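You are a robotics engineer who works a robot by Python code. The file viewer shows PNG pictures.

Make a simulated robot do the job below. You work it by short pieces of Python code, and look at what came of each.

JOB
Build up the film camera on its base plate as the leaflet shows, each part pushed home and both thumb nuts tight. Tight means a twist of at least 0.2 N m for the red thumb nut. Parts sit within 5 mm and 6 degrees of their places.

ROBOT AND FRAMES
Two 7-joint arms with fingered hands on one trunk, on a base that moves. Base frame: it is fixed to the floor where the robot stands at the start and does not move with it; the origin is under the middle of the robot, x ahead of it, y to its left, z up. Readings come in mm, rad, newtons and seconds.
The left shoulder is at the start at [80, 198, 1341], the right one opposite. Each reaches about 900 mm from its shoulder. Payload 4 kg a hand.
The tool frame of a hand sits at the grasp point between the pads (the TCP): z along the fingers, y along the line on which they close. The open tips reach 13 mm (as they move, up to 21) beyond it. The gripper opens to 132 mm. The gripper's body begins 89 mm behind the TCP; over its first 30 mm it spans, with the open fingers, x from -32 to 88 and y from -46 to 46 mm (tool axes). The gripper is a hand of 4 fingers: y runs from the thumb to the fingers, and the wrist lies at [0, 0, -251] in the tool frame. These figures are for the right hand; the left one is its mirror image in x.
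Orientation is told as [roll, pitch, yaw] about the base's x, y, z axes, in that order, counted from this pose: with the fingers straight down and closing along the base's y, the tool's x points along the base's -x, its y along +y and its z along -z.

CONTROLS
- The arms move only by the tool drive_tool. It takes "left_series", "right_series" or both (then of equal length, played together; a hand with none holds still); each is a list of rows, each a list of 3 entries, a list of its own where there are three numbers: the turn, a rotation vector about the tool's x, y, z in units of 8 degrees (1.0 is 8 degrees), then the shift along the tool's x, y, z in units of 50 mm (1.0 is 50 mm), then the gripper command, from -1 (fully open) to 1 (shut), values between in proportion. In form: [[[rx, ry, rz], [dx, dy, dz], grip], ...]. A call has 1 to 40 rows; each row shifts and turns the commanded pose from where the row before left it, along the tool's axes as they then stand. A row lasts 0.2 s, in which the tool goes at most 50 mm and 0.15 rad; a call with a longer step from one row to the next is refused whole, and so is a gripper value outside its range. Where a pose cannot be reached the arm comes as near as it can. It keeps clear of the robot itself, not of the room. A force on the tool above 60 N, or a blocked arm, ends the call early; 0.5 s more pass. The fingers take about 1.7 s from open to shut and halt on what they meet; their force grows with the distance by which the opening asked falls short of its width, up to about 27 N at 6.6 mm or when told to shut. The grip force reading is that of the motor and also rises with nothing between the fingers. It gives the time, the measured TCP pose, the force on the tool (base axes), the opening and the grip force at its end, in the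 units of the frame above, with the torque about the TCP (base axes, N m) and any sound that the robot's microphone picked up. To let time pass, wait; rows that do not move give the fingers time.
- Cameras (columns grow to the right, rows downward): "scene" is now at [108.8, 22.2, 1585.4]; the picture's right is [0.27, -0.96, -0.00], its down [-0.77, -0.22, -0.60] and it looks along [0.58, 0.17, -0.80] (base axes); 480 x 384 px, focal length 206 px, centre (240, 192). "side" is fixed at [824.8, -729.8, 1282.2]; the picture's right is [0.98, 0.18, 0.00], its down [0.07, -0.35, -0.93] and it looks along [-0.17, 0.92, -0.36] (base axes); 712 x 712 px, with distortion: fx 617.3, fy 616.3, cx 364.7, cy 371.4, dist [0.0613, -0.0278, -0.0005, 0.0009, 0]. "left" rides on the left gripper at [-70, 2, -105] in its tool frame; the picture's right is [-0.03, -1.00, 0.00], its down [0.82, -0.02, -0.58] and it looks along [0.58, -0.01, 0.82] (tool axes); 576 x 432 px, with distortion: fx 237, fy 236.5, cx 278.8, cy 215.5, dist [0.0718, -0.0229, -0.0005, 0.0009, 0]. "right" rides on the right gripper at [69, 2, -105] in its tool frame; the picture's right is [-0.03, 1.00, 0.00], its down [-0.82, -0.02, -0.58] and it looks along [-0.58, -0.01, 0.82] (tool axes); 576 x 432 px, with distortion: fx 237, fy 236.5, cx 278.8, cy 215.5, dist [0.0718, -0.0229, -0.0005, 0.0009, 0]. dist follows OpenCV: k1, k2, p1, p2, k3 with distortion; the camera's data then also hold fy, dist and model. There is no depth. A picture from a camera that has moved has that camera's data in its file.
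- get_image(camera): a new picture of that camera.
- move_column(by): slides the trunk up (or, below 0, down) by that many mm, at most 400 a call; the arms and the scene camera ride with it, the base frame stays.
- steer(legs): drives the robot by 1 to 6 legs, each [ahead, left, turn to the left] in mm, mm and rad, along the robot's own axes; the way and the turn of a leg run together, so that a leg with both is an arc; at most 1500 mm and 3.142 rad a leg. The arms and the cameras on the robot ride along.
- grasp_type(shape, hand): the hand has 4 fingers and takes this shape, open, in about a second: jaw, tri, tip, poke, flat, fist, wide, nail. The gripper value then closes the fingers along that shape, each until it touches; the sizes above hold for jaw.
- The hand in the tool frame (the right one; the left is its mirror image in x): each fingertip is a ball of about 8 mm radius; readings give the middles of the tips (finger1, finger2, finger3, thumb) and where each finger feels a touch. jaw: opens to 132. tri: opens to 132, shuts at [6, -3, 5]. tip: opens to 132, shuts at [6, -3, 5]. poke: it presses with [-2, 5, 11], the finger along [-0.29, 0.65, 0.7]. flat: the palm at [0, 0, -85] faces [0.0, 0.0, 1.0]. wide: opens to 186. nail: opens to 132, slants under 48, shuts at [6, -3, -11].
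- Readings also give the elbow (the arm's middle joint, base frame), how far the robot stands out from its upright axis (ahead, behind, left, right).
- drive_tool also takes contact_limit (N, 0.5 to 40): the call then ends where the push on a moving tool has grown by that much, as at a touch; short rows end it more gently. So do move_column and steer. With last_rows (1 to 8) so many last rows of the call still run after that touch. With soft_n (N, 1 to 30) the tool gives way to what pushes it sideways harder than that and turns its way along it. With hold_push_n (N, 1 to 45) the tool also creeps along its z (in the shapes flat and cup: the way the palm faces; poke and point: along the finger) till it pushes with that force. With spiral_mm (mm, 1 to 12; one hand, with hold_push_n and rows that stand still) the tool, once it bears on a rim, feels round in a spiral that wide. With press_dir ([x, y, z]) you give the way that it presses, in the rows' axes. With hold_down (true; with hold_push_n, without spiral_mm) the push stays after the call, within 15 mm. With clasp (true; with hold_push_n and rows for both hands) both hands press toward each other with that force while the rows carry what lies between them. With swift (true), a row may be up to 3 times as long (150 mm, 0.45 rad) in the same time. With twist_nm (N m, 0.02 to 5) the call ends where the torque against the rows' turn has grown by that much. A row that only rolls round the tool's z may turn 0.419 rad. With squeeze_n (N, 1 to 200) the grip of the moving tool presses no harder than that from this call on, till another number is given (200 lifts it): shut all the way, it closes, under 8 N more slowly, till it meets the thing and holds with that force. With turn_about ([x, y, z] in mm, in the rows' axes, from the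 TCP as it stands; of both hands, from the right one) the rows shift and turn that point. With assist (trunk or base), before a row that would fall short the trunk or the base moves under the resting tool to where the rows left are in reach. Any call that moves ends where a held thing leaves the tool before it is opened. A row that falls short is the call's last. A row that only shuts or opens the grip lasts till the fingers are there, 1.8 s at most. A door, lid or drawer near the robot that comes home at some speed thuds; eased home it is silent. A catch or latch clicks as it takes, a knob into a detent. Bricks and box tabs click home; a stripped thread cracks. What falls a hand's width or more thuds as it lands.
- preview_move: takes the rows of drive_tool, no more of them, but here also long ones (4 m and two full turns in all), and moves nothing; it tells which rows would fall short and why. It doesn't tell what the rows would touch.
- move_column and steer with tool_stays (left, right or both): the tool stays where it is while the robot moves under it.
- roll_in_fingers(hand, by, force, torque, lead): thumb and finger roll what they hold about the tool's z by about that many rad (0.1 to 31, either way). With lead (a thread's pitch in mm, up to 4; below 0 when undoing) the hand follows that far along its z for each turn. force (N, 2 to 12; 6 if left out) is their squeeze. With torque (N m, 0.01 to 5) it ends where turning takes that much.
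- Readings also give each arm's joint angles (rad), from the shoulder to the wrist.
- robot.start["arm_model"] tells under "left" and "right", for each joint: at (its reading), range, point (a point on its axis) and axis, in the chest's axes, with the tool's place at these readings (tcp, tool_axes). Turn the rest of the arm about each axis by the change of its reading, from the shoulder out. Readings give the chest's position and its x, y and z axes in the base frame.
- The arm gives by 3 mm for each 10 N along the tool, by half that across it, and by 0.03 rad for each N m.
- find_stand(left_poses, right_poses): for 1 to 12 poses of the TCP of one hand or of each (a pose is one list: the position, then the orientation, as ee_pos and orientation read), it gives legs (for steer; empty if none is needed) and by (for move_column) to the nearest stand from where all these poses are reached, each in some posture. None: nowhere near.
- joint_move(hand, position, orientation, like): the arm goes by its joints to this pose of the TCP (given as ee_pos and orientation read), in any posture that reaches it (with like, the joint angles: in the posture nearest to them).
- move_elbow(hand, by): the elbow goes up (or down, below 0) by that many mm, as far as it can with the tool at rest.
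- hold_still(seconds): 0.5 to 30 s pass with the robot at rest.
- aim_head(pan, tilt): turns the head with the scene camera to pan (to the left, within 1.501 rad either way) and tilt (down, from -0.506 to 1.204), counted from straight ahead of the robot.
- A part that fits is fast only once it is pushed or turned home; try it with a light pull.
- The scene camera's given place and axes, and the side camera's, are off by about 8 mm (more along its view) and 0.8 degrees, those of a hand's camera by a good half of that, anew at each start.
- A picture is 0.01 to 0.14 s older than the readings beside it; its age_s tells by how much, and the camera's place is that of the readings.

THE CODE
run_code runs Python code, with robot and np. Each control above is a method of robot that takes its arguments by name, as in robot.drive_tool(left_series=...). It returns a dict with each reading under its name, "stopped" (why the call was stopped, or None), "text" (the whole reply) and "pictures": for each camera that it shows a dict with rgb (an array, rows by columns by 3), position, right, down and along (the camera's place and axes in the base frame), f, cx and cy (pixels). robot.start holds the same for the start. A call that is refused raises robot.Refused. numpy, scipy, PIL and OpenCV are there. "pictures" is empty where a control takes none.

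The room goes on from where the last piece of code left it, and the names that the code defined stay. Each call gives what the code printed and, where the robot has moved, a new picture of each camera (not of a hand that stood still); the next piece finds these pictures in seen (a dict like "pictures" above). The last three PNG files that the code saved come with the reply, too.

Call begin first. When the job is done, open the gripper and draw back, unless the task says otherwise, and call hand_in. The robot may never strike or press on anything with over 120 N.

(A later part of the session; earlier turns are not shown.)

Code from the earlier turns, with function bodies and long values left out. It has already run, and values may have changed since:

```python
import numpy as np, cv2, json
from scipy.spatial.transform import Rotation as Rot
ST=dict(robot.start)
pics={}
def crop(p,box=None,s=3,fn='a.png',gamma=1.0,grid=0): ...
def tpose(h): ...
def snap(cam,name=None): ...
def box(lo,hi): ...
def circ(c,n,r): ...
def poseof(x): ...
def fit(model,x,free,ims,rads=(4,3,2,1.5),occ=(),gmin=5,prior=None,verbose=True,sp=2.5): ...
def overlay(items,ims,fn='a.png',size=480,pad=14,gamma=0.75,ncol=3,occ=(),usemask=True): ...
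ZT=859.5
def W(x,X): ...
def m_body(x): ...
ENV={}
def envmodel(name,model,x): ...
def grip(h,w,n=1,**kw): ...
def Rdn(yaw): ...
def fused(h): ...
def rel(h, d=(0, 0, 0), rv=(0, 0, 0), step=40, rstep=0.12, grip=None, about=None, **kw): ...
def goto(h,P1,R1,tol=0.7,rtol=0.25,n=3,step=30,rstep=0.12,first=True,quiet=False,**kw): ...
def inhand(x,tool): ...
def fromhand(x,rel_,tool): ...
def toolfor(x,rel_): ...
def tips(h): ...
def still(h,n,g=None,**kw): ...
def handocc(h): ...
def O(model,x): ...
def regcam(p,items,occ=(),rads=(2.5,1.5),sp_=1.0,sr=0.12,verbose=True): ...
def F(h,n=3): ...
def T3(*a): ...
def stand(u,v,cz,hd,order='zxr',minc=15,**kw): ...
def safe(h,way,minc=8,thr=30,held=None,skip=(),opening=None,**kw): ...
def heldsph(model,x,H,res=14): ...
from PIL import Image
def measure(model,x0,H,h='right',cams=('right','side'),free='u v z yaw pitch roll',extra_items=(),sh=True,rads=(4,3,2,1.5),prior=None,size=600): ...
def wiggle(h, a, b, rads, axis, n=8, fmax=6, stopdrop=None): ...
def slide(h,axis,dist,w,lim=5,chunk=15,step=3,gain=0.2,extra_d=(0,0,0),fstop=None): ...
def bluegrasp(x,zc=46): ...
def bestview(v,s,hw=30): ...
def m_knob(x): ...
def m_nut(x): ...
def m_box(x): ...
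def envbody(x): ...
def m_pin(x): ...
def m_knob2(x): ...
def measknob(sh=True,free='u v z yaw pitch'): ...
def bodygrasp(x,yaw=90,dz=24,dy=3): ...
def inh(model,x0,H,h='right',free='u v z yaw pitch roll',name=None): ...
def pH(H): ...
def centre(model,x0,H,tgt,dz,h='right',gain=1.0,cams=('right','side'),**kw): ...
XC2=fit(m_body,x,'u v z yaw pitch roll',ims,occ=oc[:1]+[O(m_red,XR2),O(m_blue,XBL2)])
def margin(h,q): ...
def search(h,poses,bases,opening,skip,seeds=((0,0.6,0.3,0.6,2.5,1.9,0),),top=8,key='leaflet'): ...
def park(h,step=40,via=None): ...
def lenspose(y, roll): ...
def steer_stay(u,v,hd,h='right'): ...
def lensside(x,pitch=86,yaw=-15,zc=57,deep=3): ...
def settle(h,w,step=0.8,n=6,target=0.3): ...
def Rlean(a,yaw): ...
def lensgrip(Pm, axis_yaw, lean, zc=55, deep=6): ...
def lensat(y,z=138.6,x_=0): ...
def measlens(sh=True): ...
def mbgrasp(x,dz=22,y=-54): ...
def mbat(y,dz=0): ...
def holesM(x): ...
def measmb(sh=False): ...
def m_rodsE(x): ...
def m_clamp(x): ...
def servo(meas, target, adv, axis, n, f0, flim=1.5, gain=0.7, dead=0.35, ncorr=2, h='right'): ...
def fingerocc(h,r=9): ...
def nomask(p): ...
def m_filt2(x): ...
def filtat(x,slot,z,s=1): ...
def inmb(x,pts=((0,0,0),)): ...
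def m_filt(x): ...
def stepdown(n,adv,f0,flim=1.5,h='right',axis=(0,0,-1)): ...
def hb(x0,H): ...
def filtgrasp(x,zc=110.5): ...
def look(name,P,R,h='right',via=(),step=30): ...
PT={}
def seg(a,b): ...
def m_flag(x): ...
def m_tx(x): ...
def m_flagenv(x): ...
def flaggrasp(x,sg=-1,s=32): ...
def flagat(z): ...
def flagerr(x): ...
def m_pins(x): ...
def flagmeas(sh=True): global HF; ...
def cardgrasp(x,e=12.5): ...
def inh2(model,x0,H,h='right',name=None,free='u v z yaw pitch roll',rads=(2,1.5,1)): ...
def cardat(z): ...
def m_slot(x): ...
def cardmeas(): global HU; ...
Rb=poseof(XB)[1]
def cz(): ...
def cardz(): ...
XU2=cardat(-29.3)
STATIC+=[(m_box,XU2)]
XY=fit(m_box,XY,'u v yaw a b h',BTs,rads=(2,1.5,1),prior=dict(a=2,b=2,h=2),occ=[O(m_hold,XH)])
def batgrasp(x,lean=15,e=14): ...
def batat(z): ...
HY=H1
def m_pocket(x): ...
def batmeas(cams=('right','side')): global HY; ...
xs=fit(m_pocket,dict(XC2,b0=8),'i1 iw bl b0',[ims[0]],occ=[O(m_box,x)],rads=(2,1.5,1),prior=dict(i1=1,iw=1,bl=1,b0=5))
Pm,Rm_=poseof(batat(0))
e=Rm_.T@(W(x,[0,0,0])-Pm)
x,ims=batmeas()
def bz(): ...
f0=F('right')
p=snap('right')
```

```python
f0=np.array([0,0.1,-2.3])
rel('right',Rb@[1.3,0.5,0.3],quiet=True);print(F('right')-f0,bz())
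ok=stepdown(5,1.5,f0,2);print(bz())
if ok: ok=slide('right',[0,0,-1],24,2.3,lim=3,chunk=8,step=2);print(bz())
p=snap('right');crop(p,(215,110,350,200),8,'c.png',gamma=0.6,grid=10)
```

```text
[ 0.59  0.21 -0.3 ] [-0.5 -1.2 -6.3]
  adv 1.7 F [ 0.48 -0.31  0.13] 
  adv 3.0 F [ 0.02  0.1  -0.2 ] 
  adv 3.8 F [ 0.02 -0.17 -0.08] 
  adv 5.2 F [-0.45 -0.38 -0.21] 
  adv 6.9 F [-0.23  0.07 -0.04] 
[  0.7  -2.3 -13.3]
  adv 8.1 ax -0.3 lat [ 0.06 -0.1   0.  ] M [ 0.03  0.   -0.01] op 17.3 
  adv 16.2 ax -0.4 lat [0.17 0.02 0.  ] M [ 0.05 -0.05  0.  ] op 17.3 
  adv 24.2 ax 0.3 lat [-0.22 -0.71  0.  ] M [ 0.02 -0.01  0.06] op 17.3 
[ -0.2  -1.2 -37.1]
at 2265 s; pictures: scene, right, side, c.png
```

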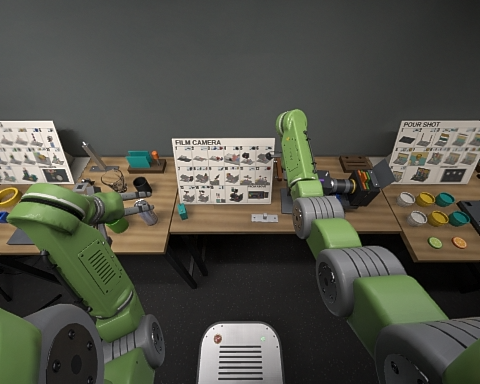

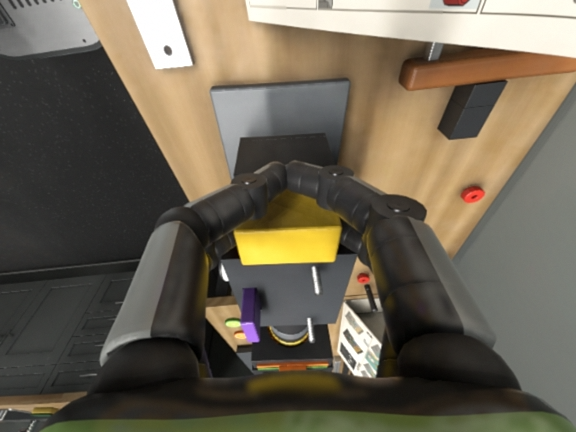

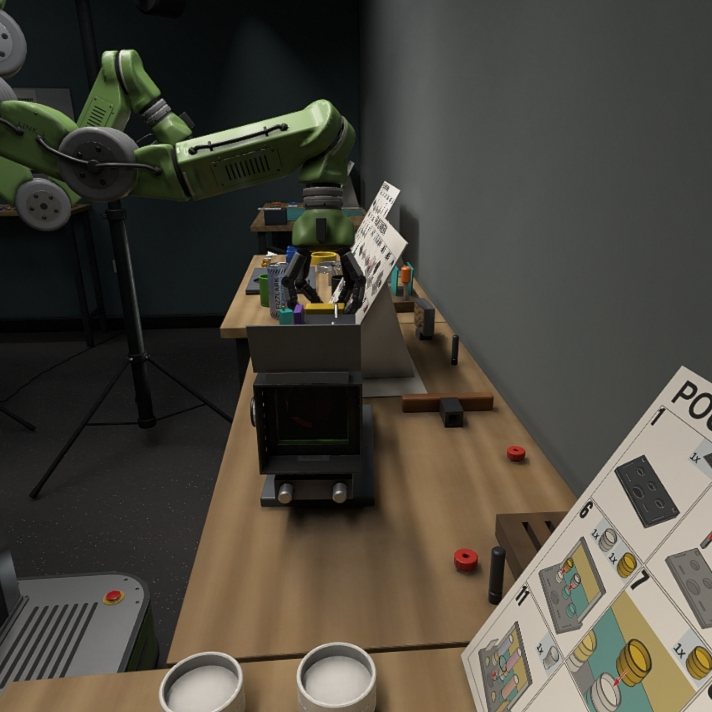

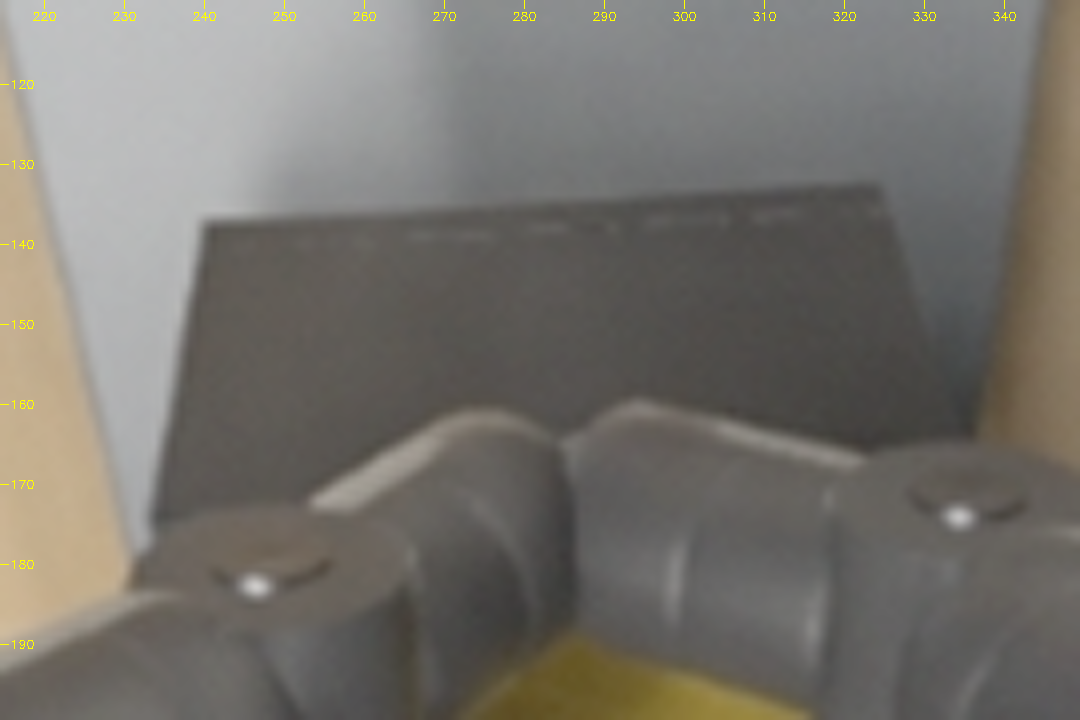

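```python
ok=stepdown(8,1.5,f0,3.5);print(bz(),ST.get('heard'))
for i in range(12):
    r=rel('right',[0,0,-1.0],quiet=True);f=F('right');print(bz(),f,ST.get('heard'))
    if f[2]>12 or ST.get('heard'): break
tips('right')
```

```text
adv 0.8 F [ 0.59 -0.85  0.89] 
  adv 1.6 F [-0.65 -0.53 -0.79] 
  adv 3.8 F [ 0.07 -0.67  0.07] 
  adv 6.1 F [-0.28 -0.97  0.17] 
  adv 5.8 F [-0.54 -0.74  0.34] 
  adv 8.7 F [-0.49 -0.66  0.27] 
  adv 10.3 F [ 0.64 -0.37  0.57] 
  adv 10.5 F [-0.62 -0.24  1.35] 
[  0.6  -2.1 -47.9] None
[  1.1  -1.7 -49.1] [-0.86 -1.28  4.23] None
[  1.3  -1.8 -49.4] [-1.2  -1.68  5.61] None
[  1.2  -1.8 -49.4] [-0.48 -1.56  6.24] None
[  0.9  -2.4 -48.9] [-1.48 -2.05  7.9 ] None
[  0.8  -2.5 -49.1] [-1.  -1.9  9.4] None
[  2.   -2.  -48.8] [-2.69 -2.55 10.74] None
[  1.9  -2.  -48.9] [-1.88 -2.81 11.38] None
[  2.   -2.1 -49.1] [-2.01 -2.65 12.64] None
tips [[17.9, 5.7, 4.0], [-17.9, 34.8, 4.5], [-18.2, -33.4, 4.2], [17.4, -4.1, 4.4]] touch None
at 2302 s; pictures: scene, right, side
```

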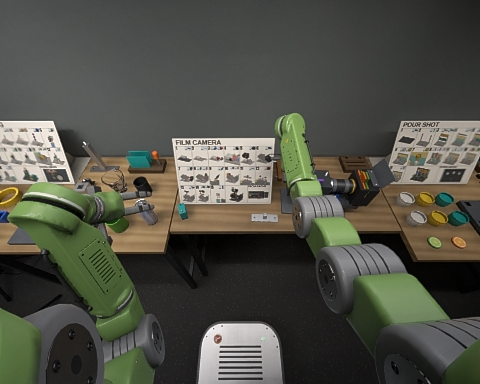

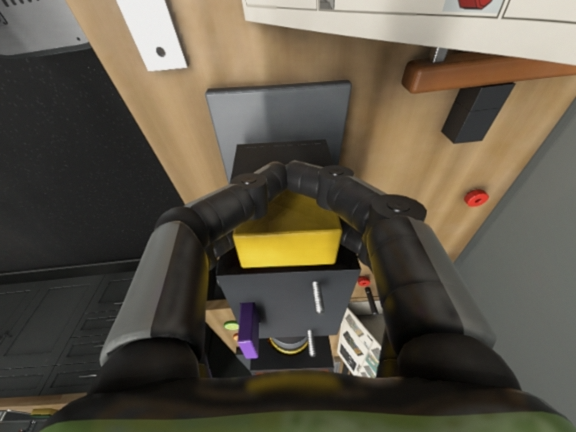

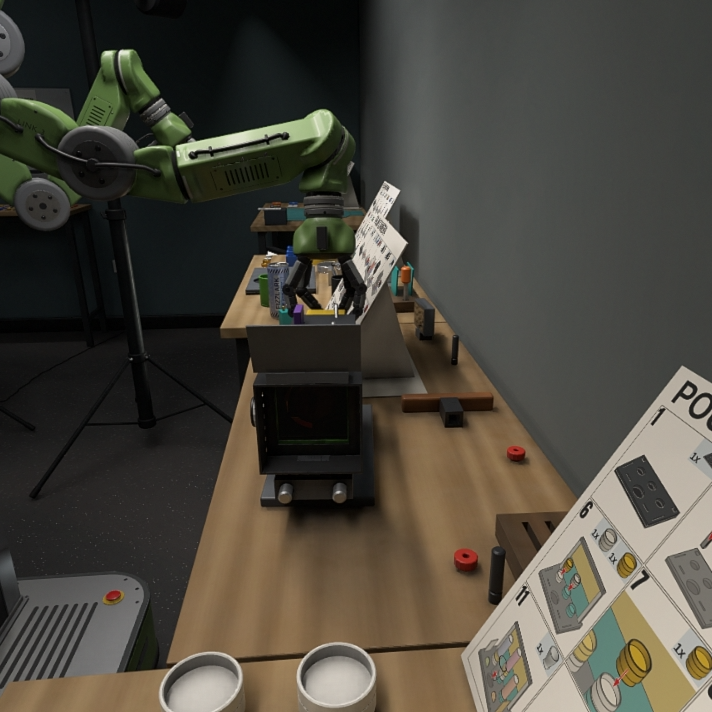

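```python
for i in range(6):
    rel('right',[0,0,1.8],quiet=True);f=F('right');print(f)
    if f[2]<2: break
grip('right',76,n=2,squeeze_n=200,quiet=True);tips('right')
rel('right',[0,2,50],step=6,quiet=True);grip('right',110,n=2,quiet=True)
XY2=batat(-48);envmodel('battery',m_box,XY2)
p=regcam(snap('right'),STATIC,[handocc('right'),O(m_box,XY2)]);pics['TB0']=p
x=fit(m_box,XY2,'u v z',[p],occ=[O(*it) for it in STATIC],rads=(2,1.5,1),prior=dict(u=.5,v=.5,z=3));print(x['z']-batat(0)['z']);STATIC+=[(m_box,XY2)]
overlay([(m_box,XY2),(m_body,XC2),(m_box,XU2)],[p],size=900,occ=[O(m_box,XY2)])
```

```text
[-1.88 -3.73 11.33]
[-1.09 -2.78 10.04]
[ 0.09 -1.71  4.26]
[ 0.61 -2.44  2.74]
[-0.48 -1.02 -1.75]
tips [[18.0, 45.0, 5.8], [-18.5, 46.4, 4.8], [-18.3, -46.8, 5.9], [18.5, -46.2, 4.7]] touch None
reg right [ 0.36 -0.36 -2.31 -0.24  0.14  0.06] 1311
u=607.2(0.1) v=-33.2(0.5) z=954.6(0.6) | n,med: [(97, 0.53)]
-47.88667723726701
at 2317 s; pictures: scene, right, side, a.png
```

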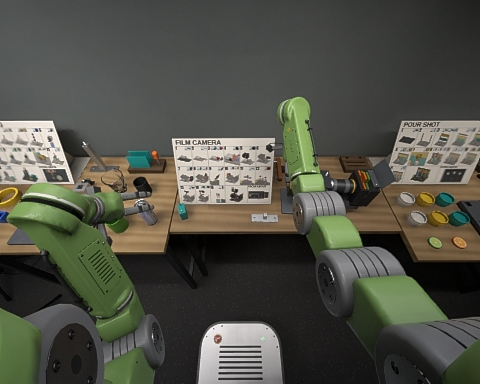

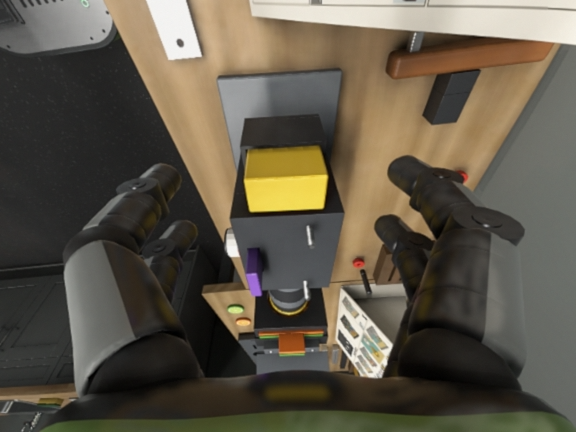

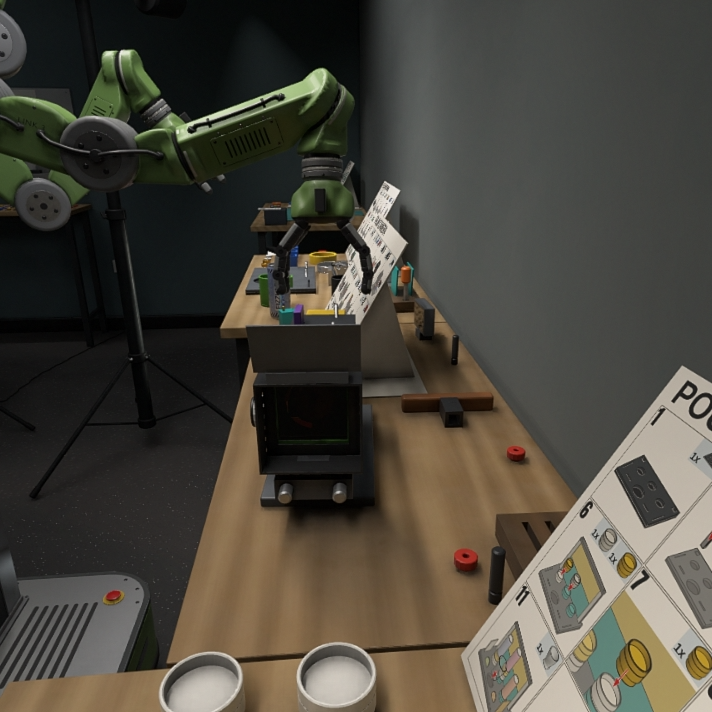

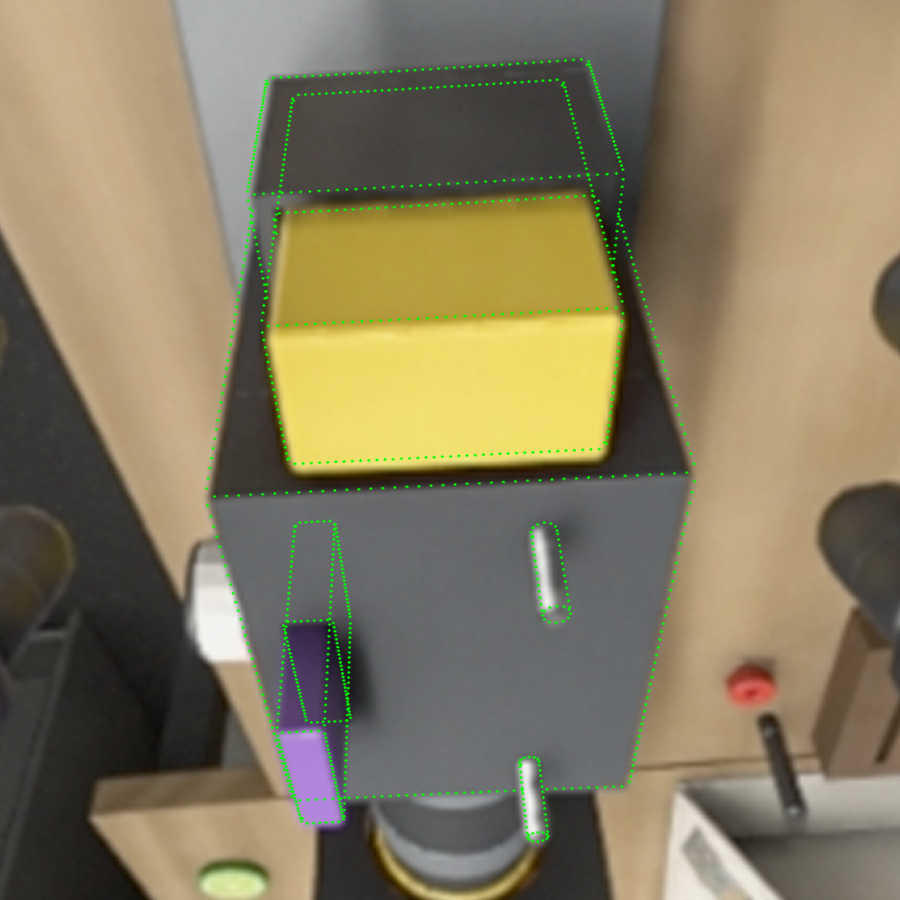

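```python
grip('right',132,n=1,quiet=True)
look('TP0',[500,60,965],Rdn(-80),via=[([590,0,1110],tpose('right')[1]),([500,60,1090],Rdn(-80))])
look('TP1',[510,90,955],Rdn(0))
look('TP2',[495,100,960],Rdn(90),via=[([500,90,975],Rdn(45))])
look('TP3',[490,90,960],Rdn(160))
TPs=['TP0','TP1','TP2','TP3']
Image.fromarray(np.vstack([np.hstack([crop(pics[n],(160,20,420,220),3,None,gamma=1.2,grid=10) for n in row]) for row in (TPs[:2],TPs[2:])])).save('a.png')
```

```text
check right IKfail [] near {} q_end [-0.14  0.25  0.43  1.18  2.25  2.37  2.22]
check right IKfail [] near {} q_end [-0.2   0.15  0.84  0.71  2.43  2.09  1.06]
check right IKfail [] near {} q_end [-0.22  0.04  1.05  0.57  2.46  2.04 -0.46]
check right IKfail [] near {} q_end [-0.21 -0.01  1.21  0.41  2.5   1.96 -1.66]
at 2332 s; pictures: scene, right, side, a.png
```

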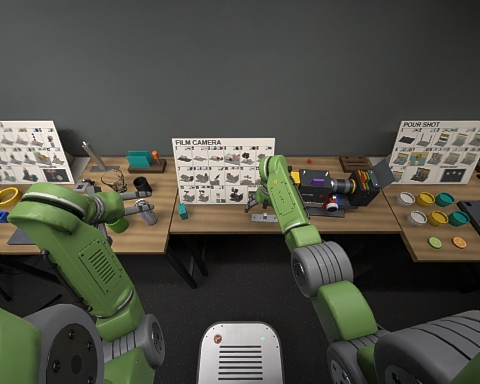

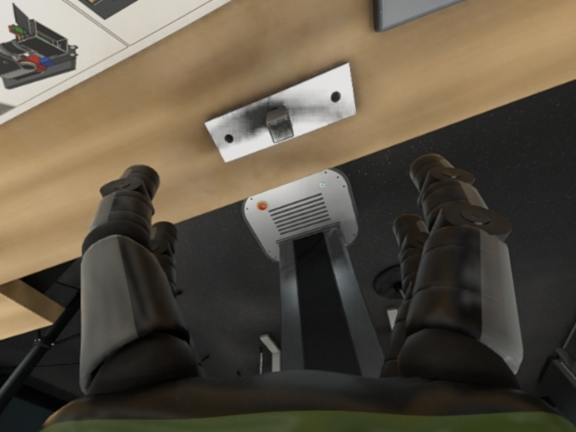

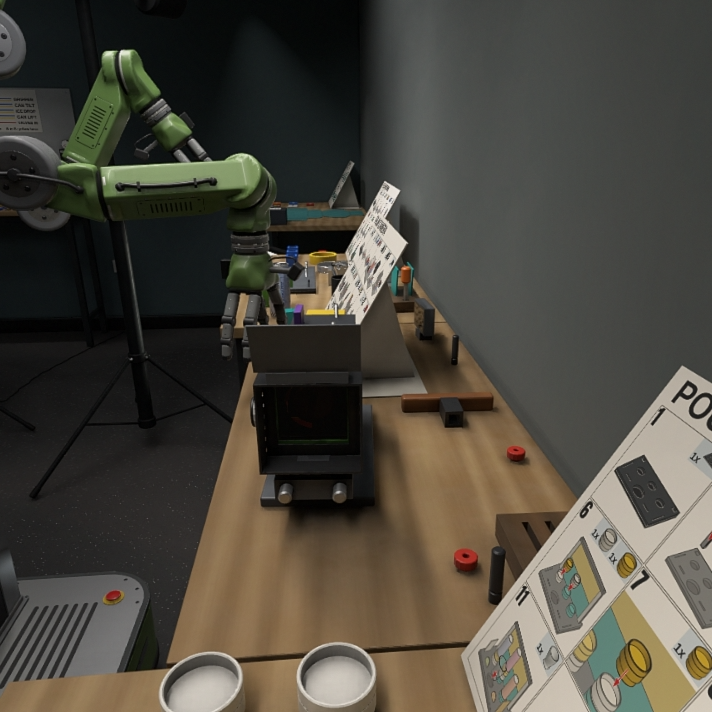

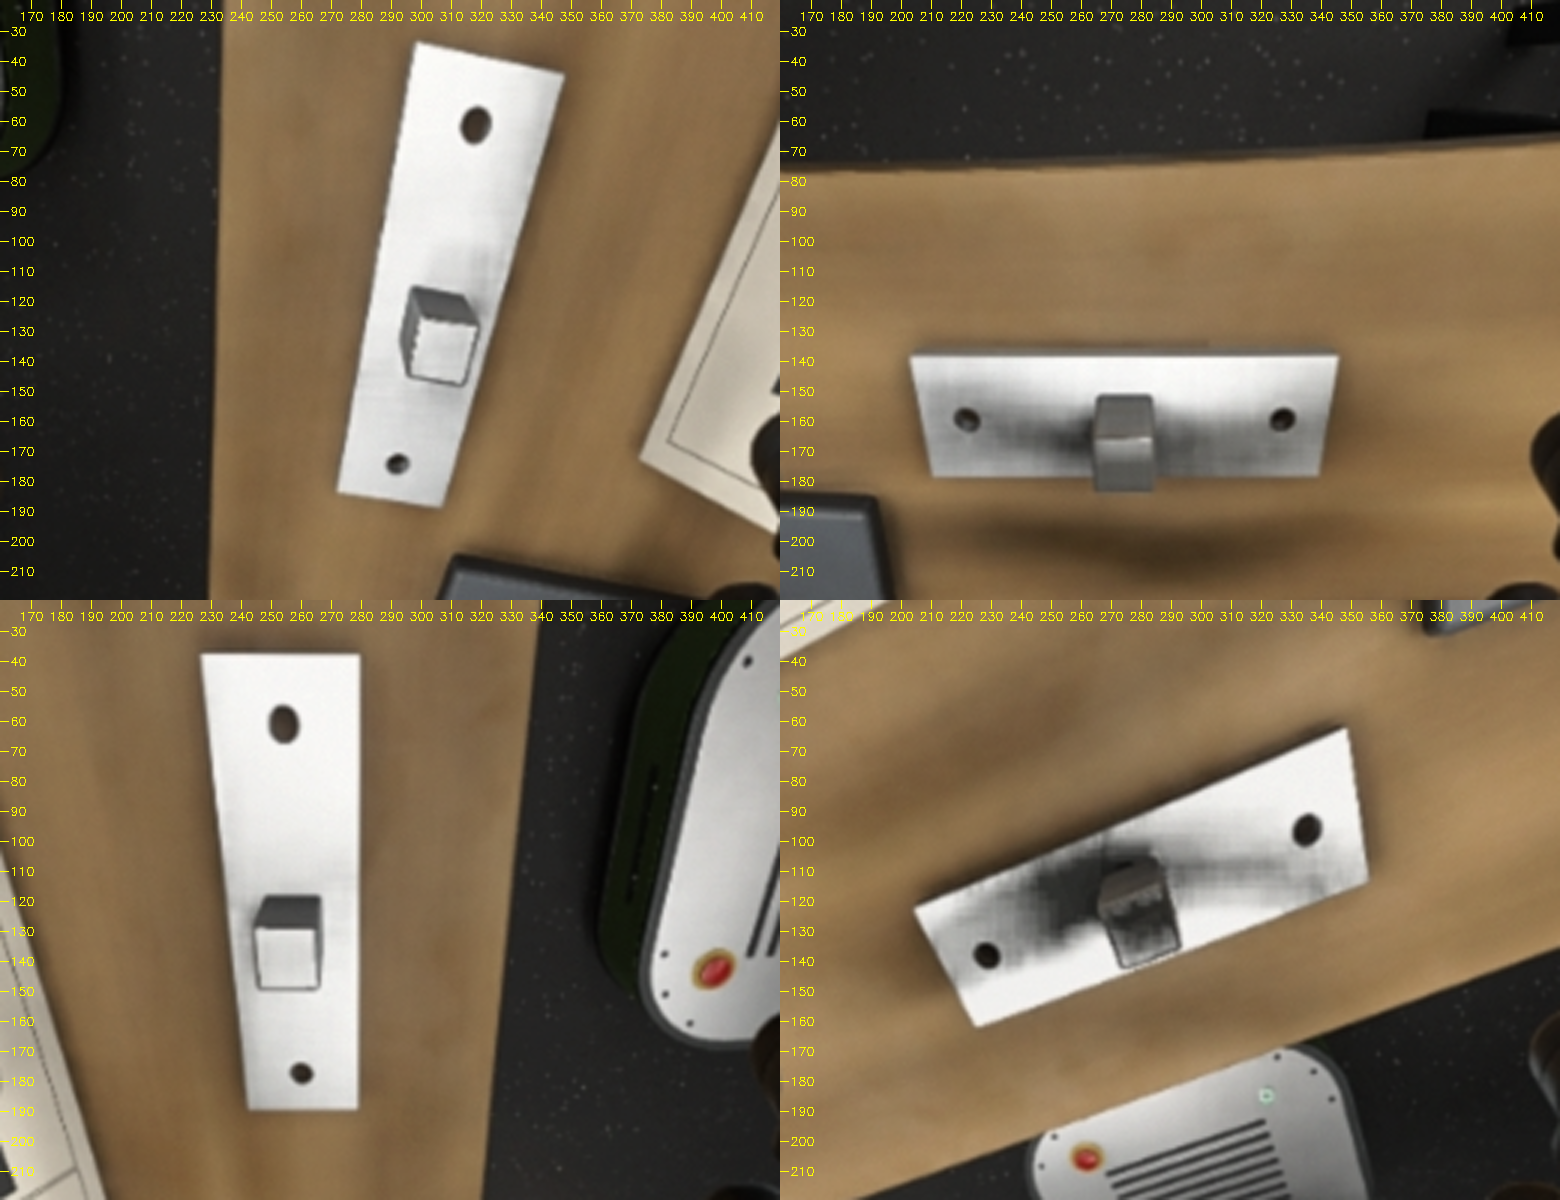

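```python
pts=dict(h1=[('TP0',318,61.3),('TP1',327,159.3),('TP2',260,177.3),('TP3',228.5,138)],h0=[('TP0',292,174.3),('TP1',221.7,159.3),('TP2',254,61),('TP3',335,96.3)],
c0=[('TP0',297.7,33.3),('TP1',345.5,138),('TP2',279,189.5),('TP3',225,162)],c1=[('TP0',307,188.7),('TP1',210,178.3),('TP2',226.3,37.7),('TP3',348.5,62.3)],p=[('TP0',306.8,136.5),('TP1',274,174.5),('TP2',255.3,139.3)])
for k,v in pts.items(): X,e=T3(*v);PT[k]=X;print(k,X,e)
def m_tp(x): return [box([-x['a'],-x['b'],0],[x['a'],x['b'],x['h']]),box([-x['pa'],-x['pb'],x['h']],[x['pa'],x['pb'],x['H']])]+[circ([0,s*x['hy'],x['h']],[0,0,1],x['hr']) for s in(-1,1)]
c=(PT['h0']+PT['h1'])/2;e=PT['h1']-PT['h0']
XP=dict(u=c[0],v=c[1],z=ZT,yaw=np.degrees(np.arctan2(e[1],e[0]))-90,a=18,b=58,h=c[2]-ZT,pa=8,pb=8,H=PT['p'][2]-ZT,hy=45,hr=3.5)
XP=fit(m_tp,XP,'u v yaw a b h pa pb H hy hr',TPs,rads=(2,1.5,1),prior=dict(a=2,b=2,h=2,pa=1,pb=1,H=2,hy=1,hr=1));envmodel('topplate',m_tp,XP)
overlay([(m_tp,XP)],TPs,size=600,ncol=2);print({k:round(XC2[k],2) for k in('sx','s1','s2','sh')})
```

```text
h1 [516.44 126.45 868.25] [0.5, 0.9, 0.2, 0.7]
h0 [513.77  36.75 868.36] [0.5, 0.8, 0.4, 0.5]
c0 [498.95 139.6  868.56] [0.4, 1.0, 0.3, 0.5]
c1 [531.05  23.58 868.84] [0.7, 0.9, 0.4, 0.4]
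p [515.22  81.47 897.19] [0.4, 0.7, 0.4]
u=515.1(0.1) v=81.8(0.1) yaw=-1.7(0.1) a=17.7(0.1) b=57.7(0.1) h=9.3(0.2) pa=7.5(0.1) pb=7.8(0.1) H=39.1(0.5) hy=44.8(0.2) hr=3.4(0.1) | n,med: [(244, 0.58), (163, 0.67), (263, 0.23), (207, 0.35)]
{'sx': 18.04, 's1': -44.69, 's2': 45.6, 'sh': 19.9}
at 2332 s; pictures: a.png
```

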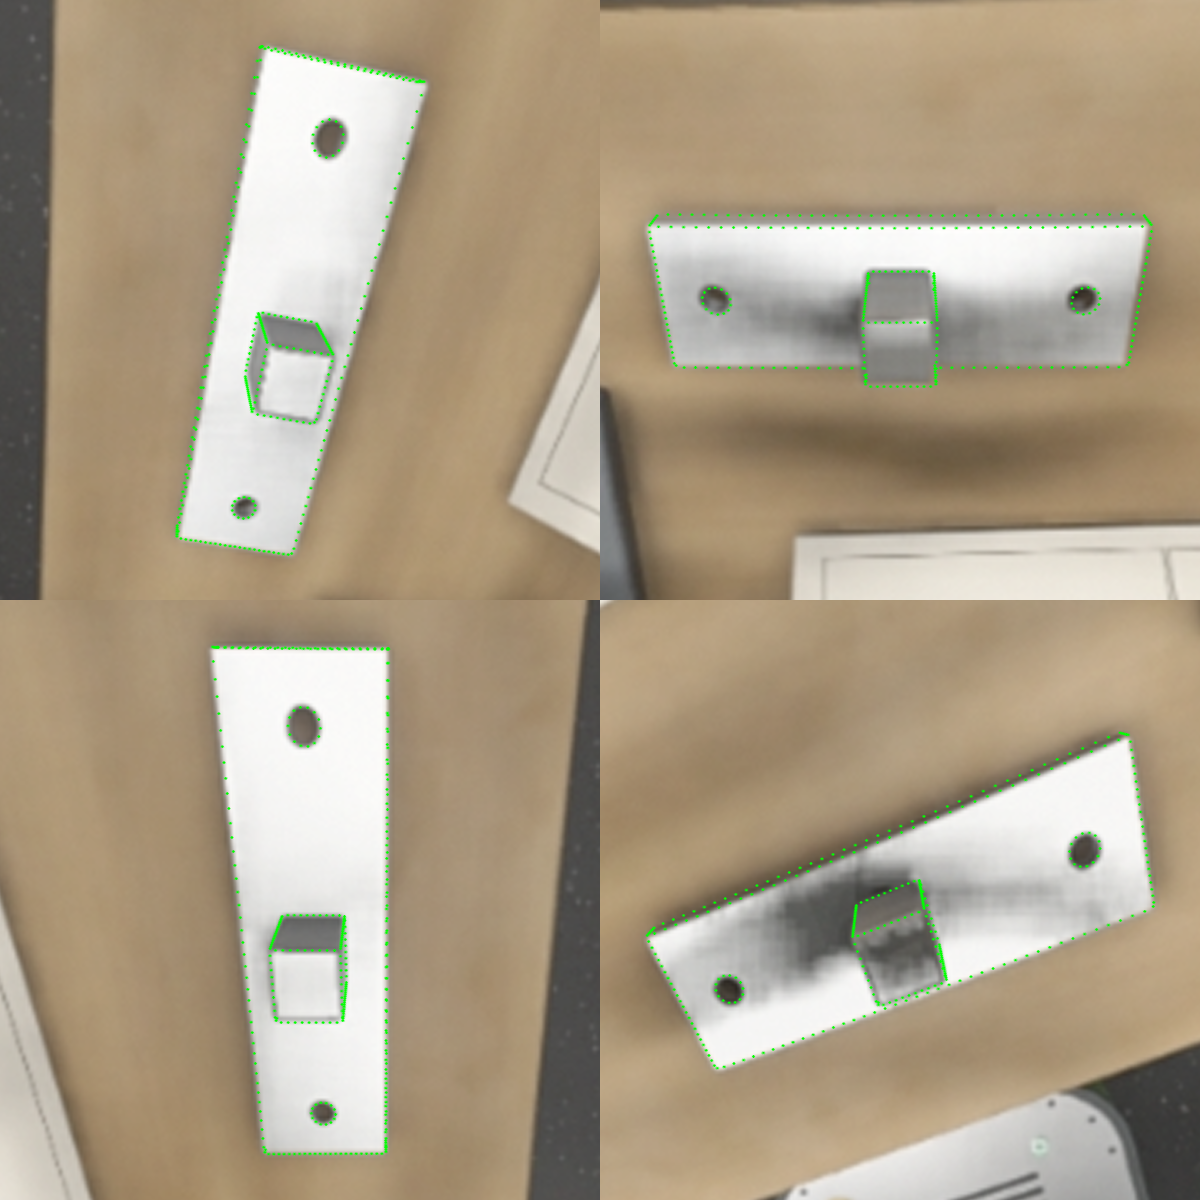

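```python
def tpgrasp(x,z=28.5):
    Pm,Rm_=poseof(x);R=Rm_@Rdn(0);return W(x,[0,0,z])-R@[18,0,5],R
def tpat(z):
    p_=W(XC2,[XC2['sx'],(XC2['s1']+XC2['s2'])/2,XC2['h']+z]);return dict(XP,u=p_[0],v=p_[1],z=p_[2],yaw=XC2['yaw'],pitch=0,roll=0)
o=search('right',[tpgrasp(tpat(z)) for z in(35,0)],[(u,v,1430,0) for u in(-55,-20,20) for v in(-50,50,120,190)],30,(),seeds=((0,0.6,0.3,0.8,2.3,2.3,0.8),),top=6,key='card')
Pg,Rg=tpgrasp(XP)
grip('right',40,n=1,quiet=True)
safe('right',[([500,85,965],Rdn(80)),(Pg+[0,0,45],Rg)],step=25,quiet=True)
goto('right',Pg+[0,0,30],Rg,n=1,step=6)
p=snap('right','TP4');x=fit(m_tp,XP,'u v yaw',[p],rads=(2,1.5,1));overlay([(m_tp,x)],[p],size=700)
```

```text
(-55, -50, 1430, 0) {'body': 12, 'card': 36} 0.43 [-0.22  1.13  0.08  0.56  2.36  2.21  1.08] [-0.22  1.14 -0.    0.55  2.43  2.09  1.16]
(-55, 50, 1430, 0) {'body': 12, 'card': 36} 0.5 [-0.06  0.99  0.22  0.62  2.29  2.32  0.85] [-0.06  0.99  0.14  0.63  2.36  2.21  0.92]
(-55, 120, 1430, 0) {'body': 12, 'card': 36} 0.5 [0.06 0.99 0.23 0.61 2.29 2.32 0.74] [0.06 0.99 0.15 0.63 2.36 2.2  0.81]
(-55, 190, 1430, 0) {'body': 12, 'card': 36} 0.46 [0.17 1.06 0.16 0.57 2.33 2.25 0.67] [0.17 1.07 0.08 0.57 2.41 2.13 0.74]
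(-20, -50, 1430, 0) {'body': 12, 'card': 36} 0.38 [-0.23  0.84  0.34  0.74  2.17  2.48  0.91] [-0.23  0.84  0.25  0.77  2.26  2.36  1.  ]
(-20, 50, 1430, 0) {'body': 12, 'card': 36} 0.31 [-0.06  0.74  0.45  0.76  2.12  2.55  0.68] [-0.06  0.74  0.35  0.81  2.21  2.43  0.77]
check right IKfail [] near {} q_end [-0.17  0.3   0.66  0.68  2.48  2.    1.11]
right at [533.53  80.6  923.55] err [-0.44  0.64 -0.55] [0.09 0.18 0.09] F [ 0.1  -0.03  0.3 ] q [-0.17  0.29  0.65  0.67  2.5   1.95  1.14] chestz 1433.4
u=515.8(0.1) v=81.4(0.1) yaw=-1.6(0.2) | n,med: [(169, 0.25)]
at 2342 s; pictures: scene, right, side, a.png
```

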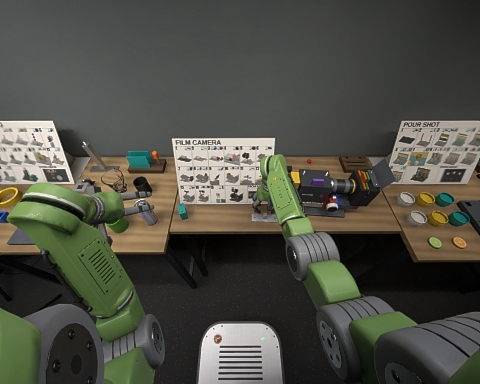

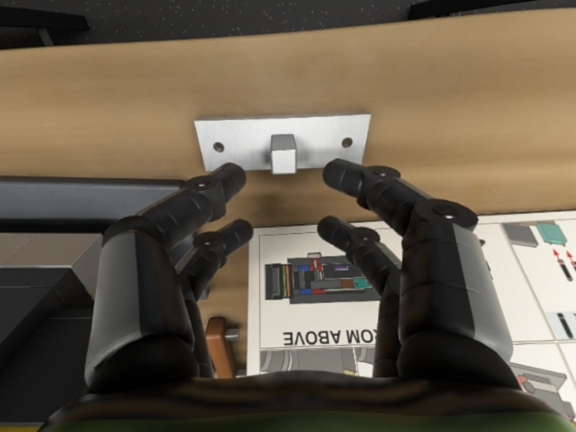

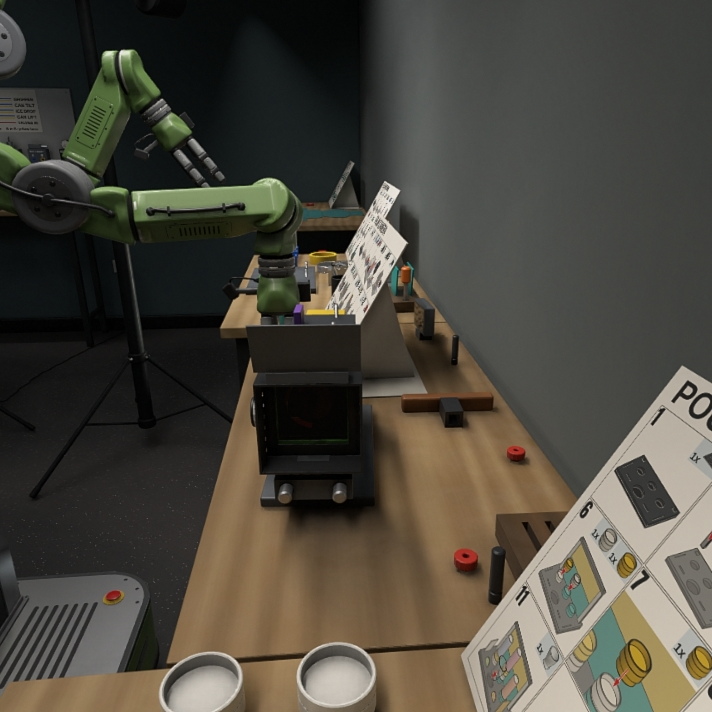

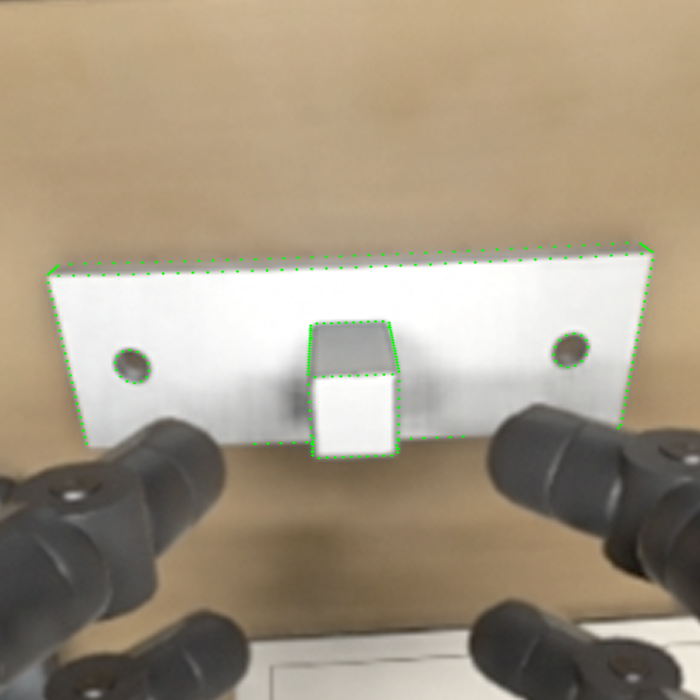

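```python
XP=dict(XP,u=x['u'],v=x['v']);Pg,Rg=tpgrasp(XP)
goto('right',Pg,Rg,n=1,step=5,contact_limit=3)
grip('right',22,n=2,quiet=True)
grip('right',None,n=1,squeeze_n=6,quiet=True);tips('right')
r=grip('right',None,n=2,squeeze_n=16);tips('right')
HP=inhand(XP,fused('right'))
rel('right',[0,0,12],step=3,quiet=True);still('right',6,quiet=True);tips('right');print(F('right'))
H1=inh(m_tp,XP,HP,name='TP5');print(HP[0],H1[0],np.degrees(Rot.from_matrix(H1[1]@HP[1].T).as_rotvec()))
overlay([(m_tp,fromhand(XP,H1,pics['TP5']['tool']))],['TP5'],'a.png',size=700,pad=20)
```

```text
right at [532.87  81.09 892.44] err [ 0.89 -0.23  0.56] [ 0.15 -0.07  0.13] F [ 0.07  0.6  -0.6 ] q [-0.17  0.35  0.54  0.63  2.56  1.84  1.2 ] chestz 1433.4
tips [[18.4, 14.7, 5.6], [-18.1, 7.1, 5.3], [-17.9, -6.6, 6.5], [18.2, -16.1, 4.8]] touch None
right T-pos [531.62  80.91 892.1 ] ori [-0.11  0.06 -1.83] F [-0.69  0.51 -0.8 ] M [-0.06 -0.02  0.03] open 7.4 gf 15.5 q [-0.17  0.34  0.54  0.63  2.56  1.84  1.2 ] 
tips [[18.2, 11.4, 5.4], [-17.0, 4.7, 4.0], [-18.4, -5.1, 5.0], [18.1, -14.1, 4.9]] touch [[18.0, 7.4, 5.2], None, None, [18.6, -9.0, 4.9]]
tips [[18.2, 11.4, 5.4], [-17.0, 4.7, 4.0], [-18.4, -5.1, 5.0], [18.1, -14.1, 4.9]] touch [[18.8, 7.6, 5.6], None, None, [17.9, -8.6, 5.1]]
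[-0.21 -0.01 -1.03]
[16.97 -0.17 32.56] [16.93 -0.31 33.08] [-0.35 -0.93 -0.18]
at 2352 s; pictures: scene, right, side, a.png
```

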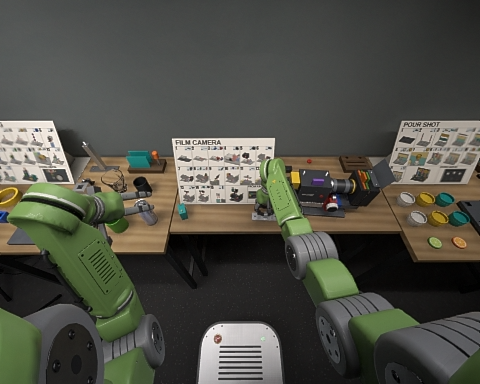

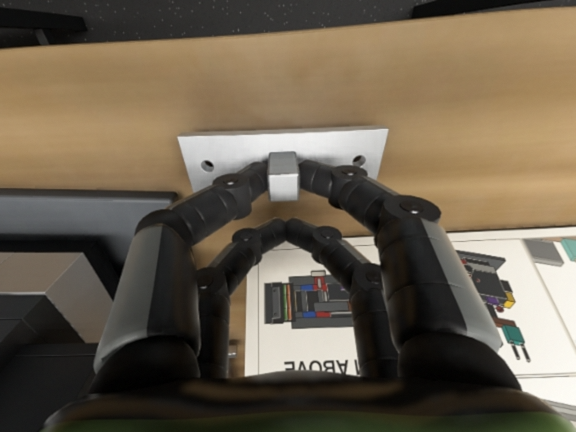

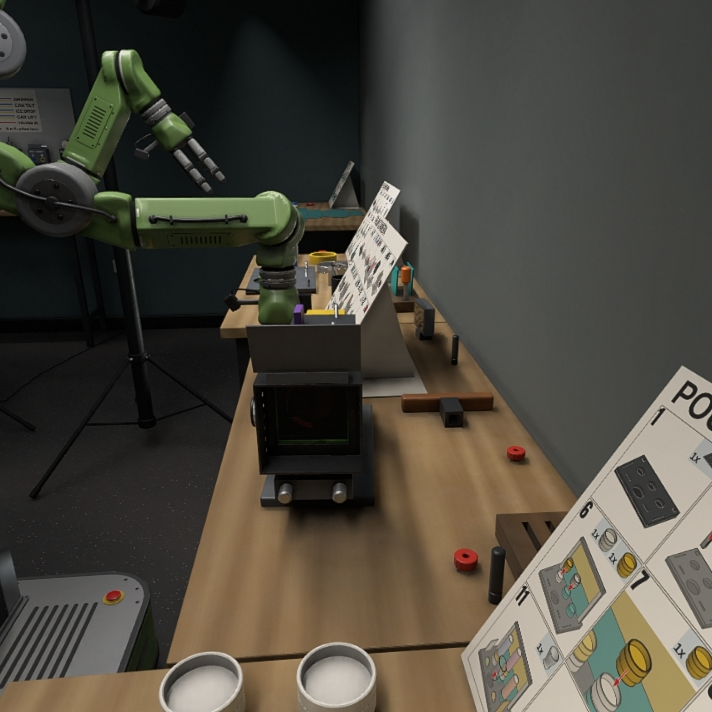

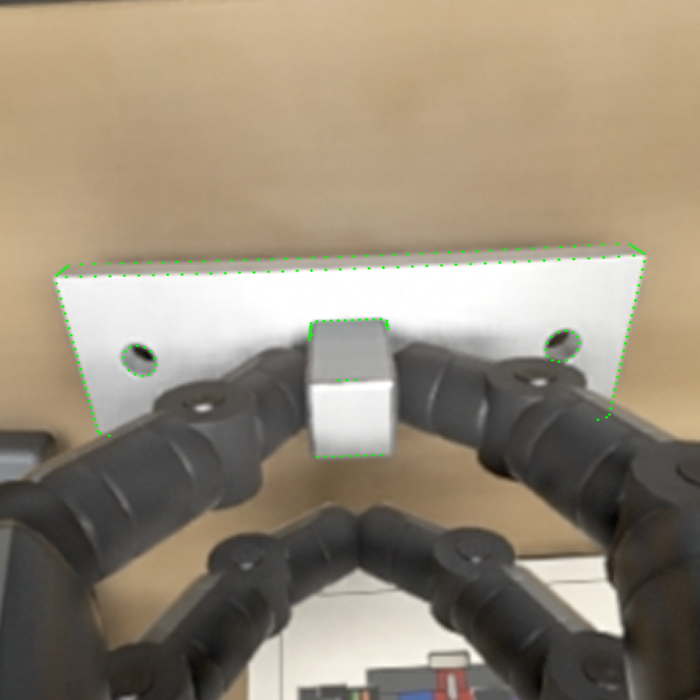

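```python
HP=H1;ENV.pop('topplate');hs=heldsph(m_tp,XP,HP)
P,R=tpose('right')
safe('right',[(P+[0,0,60],R),([540,70,1120],R)],held=hs,step=20,quiet=True)
stand(-35,20,1430,0,'x',held={'right':hs})
Pa,Ra=toolfor(tpat(42),HP)
safe('right',[(Pa+[0,0,6],Ra),(Pa,Ra)],held=hs,step=12,quiet=True);goto('right',Pa,Ra,n=1,first=False)
def m_studs(x): return [('sil',np.array([x['sx'],x[k],x['h']+1]),np.array([x['sx'],x[k],x['h']+x['sh']-2]),x.get('sr',2.7)) for k in('s1','s2')]
def tperr(x):
    Pm,Rm_=poseof(XC2);return np.array([Rm_.T@(W(x,[0,s*45,0])-Pm)-[XC2['sx'],XC2[k],XC2['h']] for s,k in((-1,'s1'),(1,'s2'))]).round(2)
def tpmeas():
    global HP
    x,ims=measure(m_tp,XP,HP,rads=(2,1.5,1),sh=False);HP=inhand(x,ims[0]['tool'])
    print(tperr(x).tolist());overlay([(m_tp,x),(m_studs,XC2)],ims,size=750,pad=8,occ=[handocc('right')]);return x,ims
x,ims=tpmeas()
```

```text
check right IKfail [] near {'table': (24, 0, 'held'), 'base': (28, 0, 'held')} q_end [-0.15  0.31  1.16  0.49  2.12  2.55  0.73]
base check {('right', 'card'): 24}
stand (array([-37.39,  12.54,   0.  ]), np.float64(-0.05729577951308237)) 1432.8
check right IKfail [] near {'card': (22, 0, 'held'), 'body': (22, 1, 'held')} q_end [-0.12  0.82  0.61  0.39  2.29  2.31  0.93]
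right at [ 635.86 -113.16 1112.79] err [ 0.79 -0.24  0.56] [ 0.09 -0.05 -0.09] F [-0.11 -0.38 -0.2 ] q [-0.12  0.8   0.62  0.41  2.28  2.33  0.91] chestz 1433.2
u=619.3(0.1) v=-112.2(0.1) z=1079.8(0.2) yaw=-4.3(0.1) pitch=-0.0(0.5) roll=-1.0(0.3) | n,med: [(161, 0.22), (197, 0.32)]
[[0.32, 0.48, 42.22], [0.01, 0.17, 40.27]]
at 2359 s; pictures: scene, right, left, side, a.png
```

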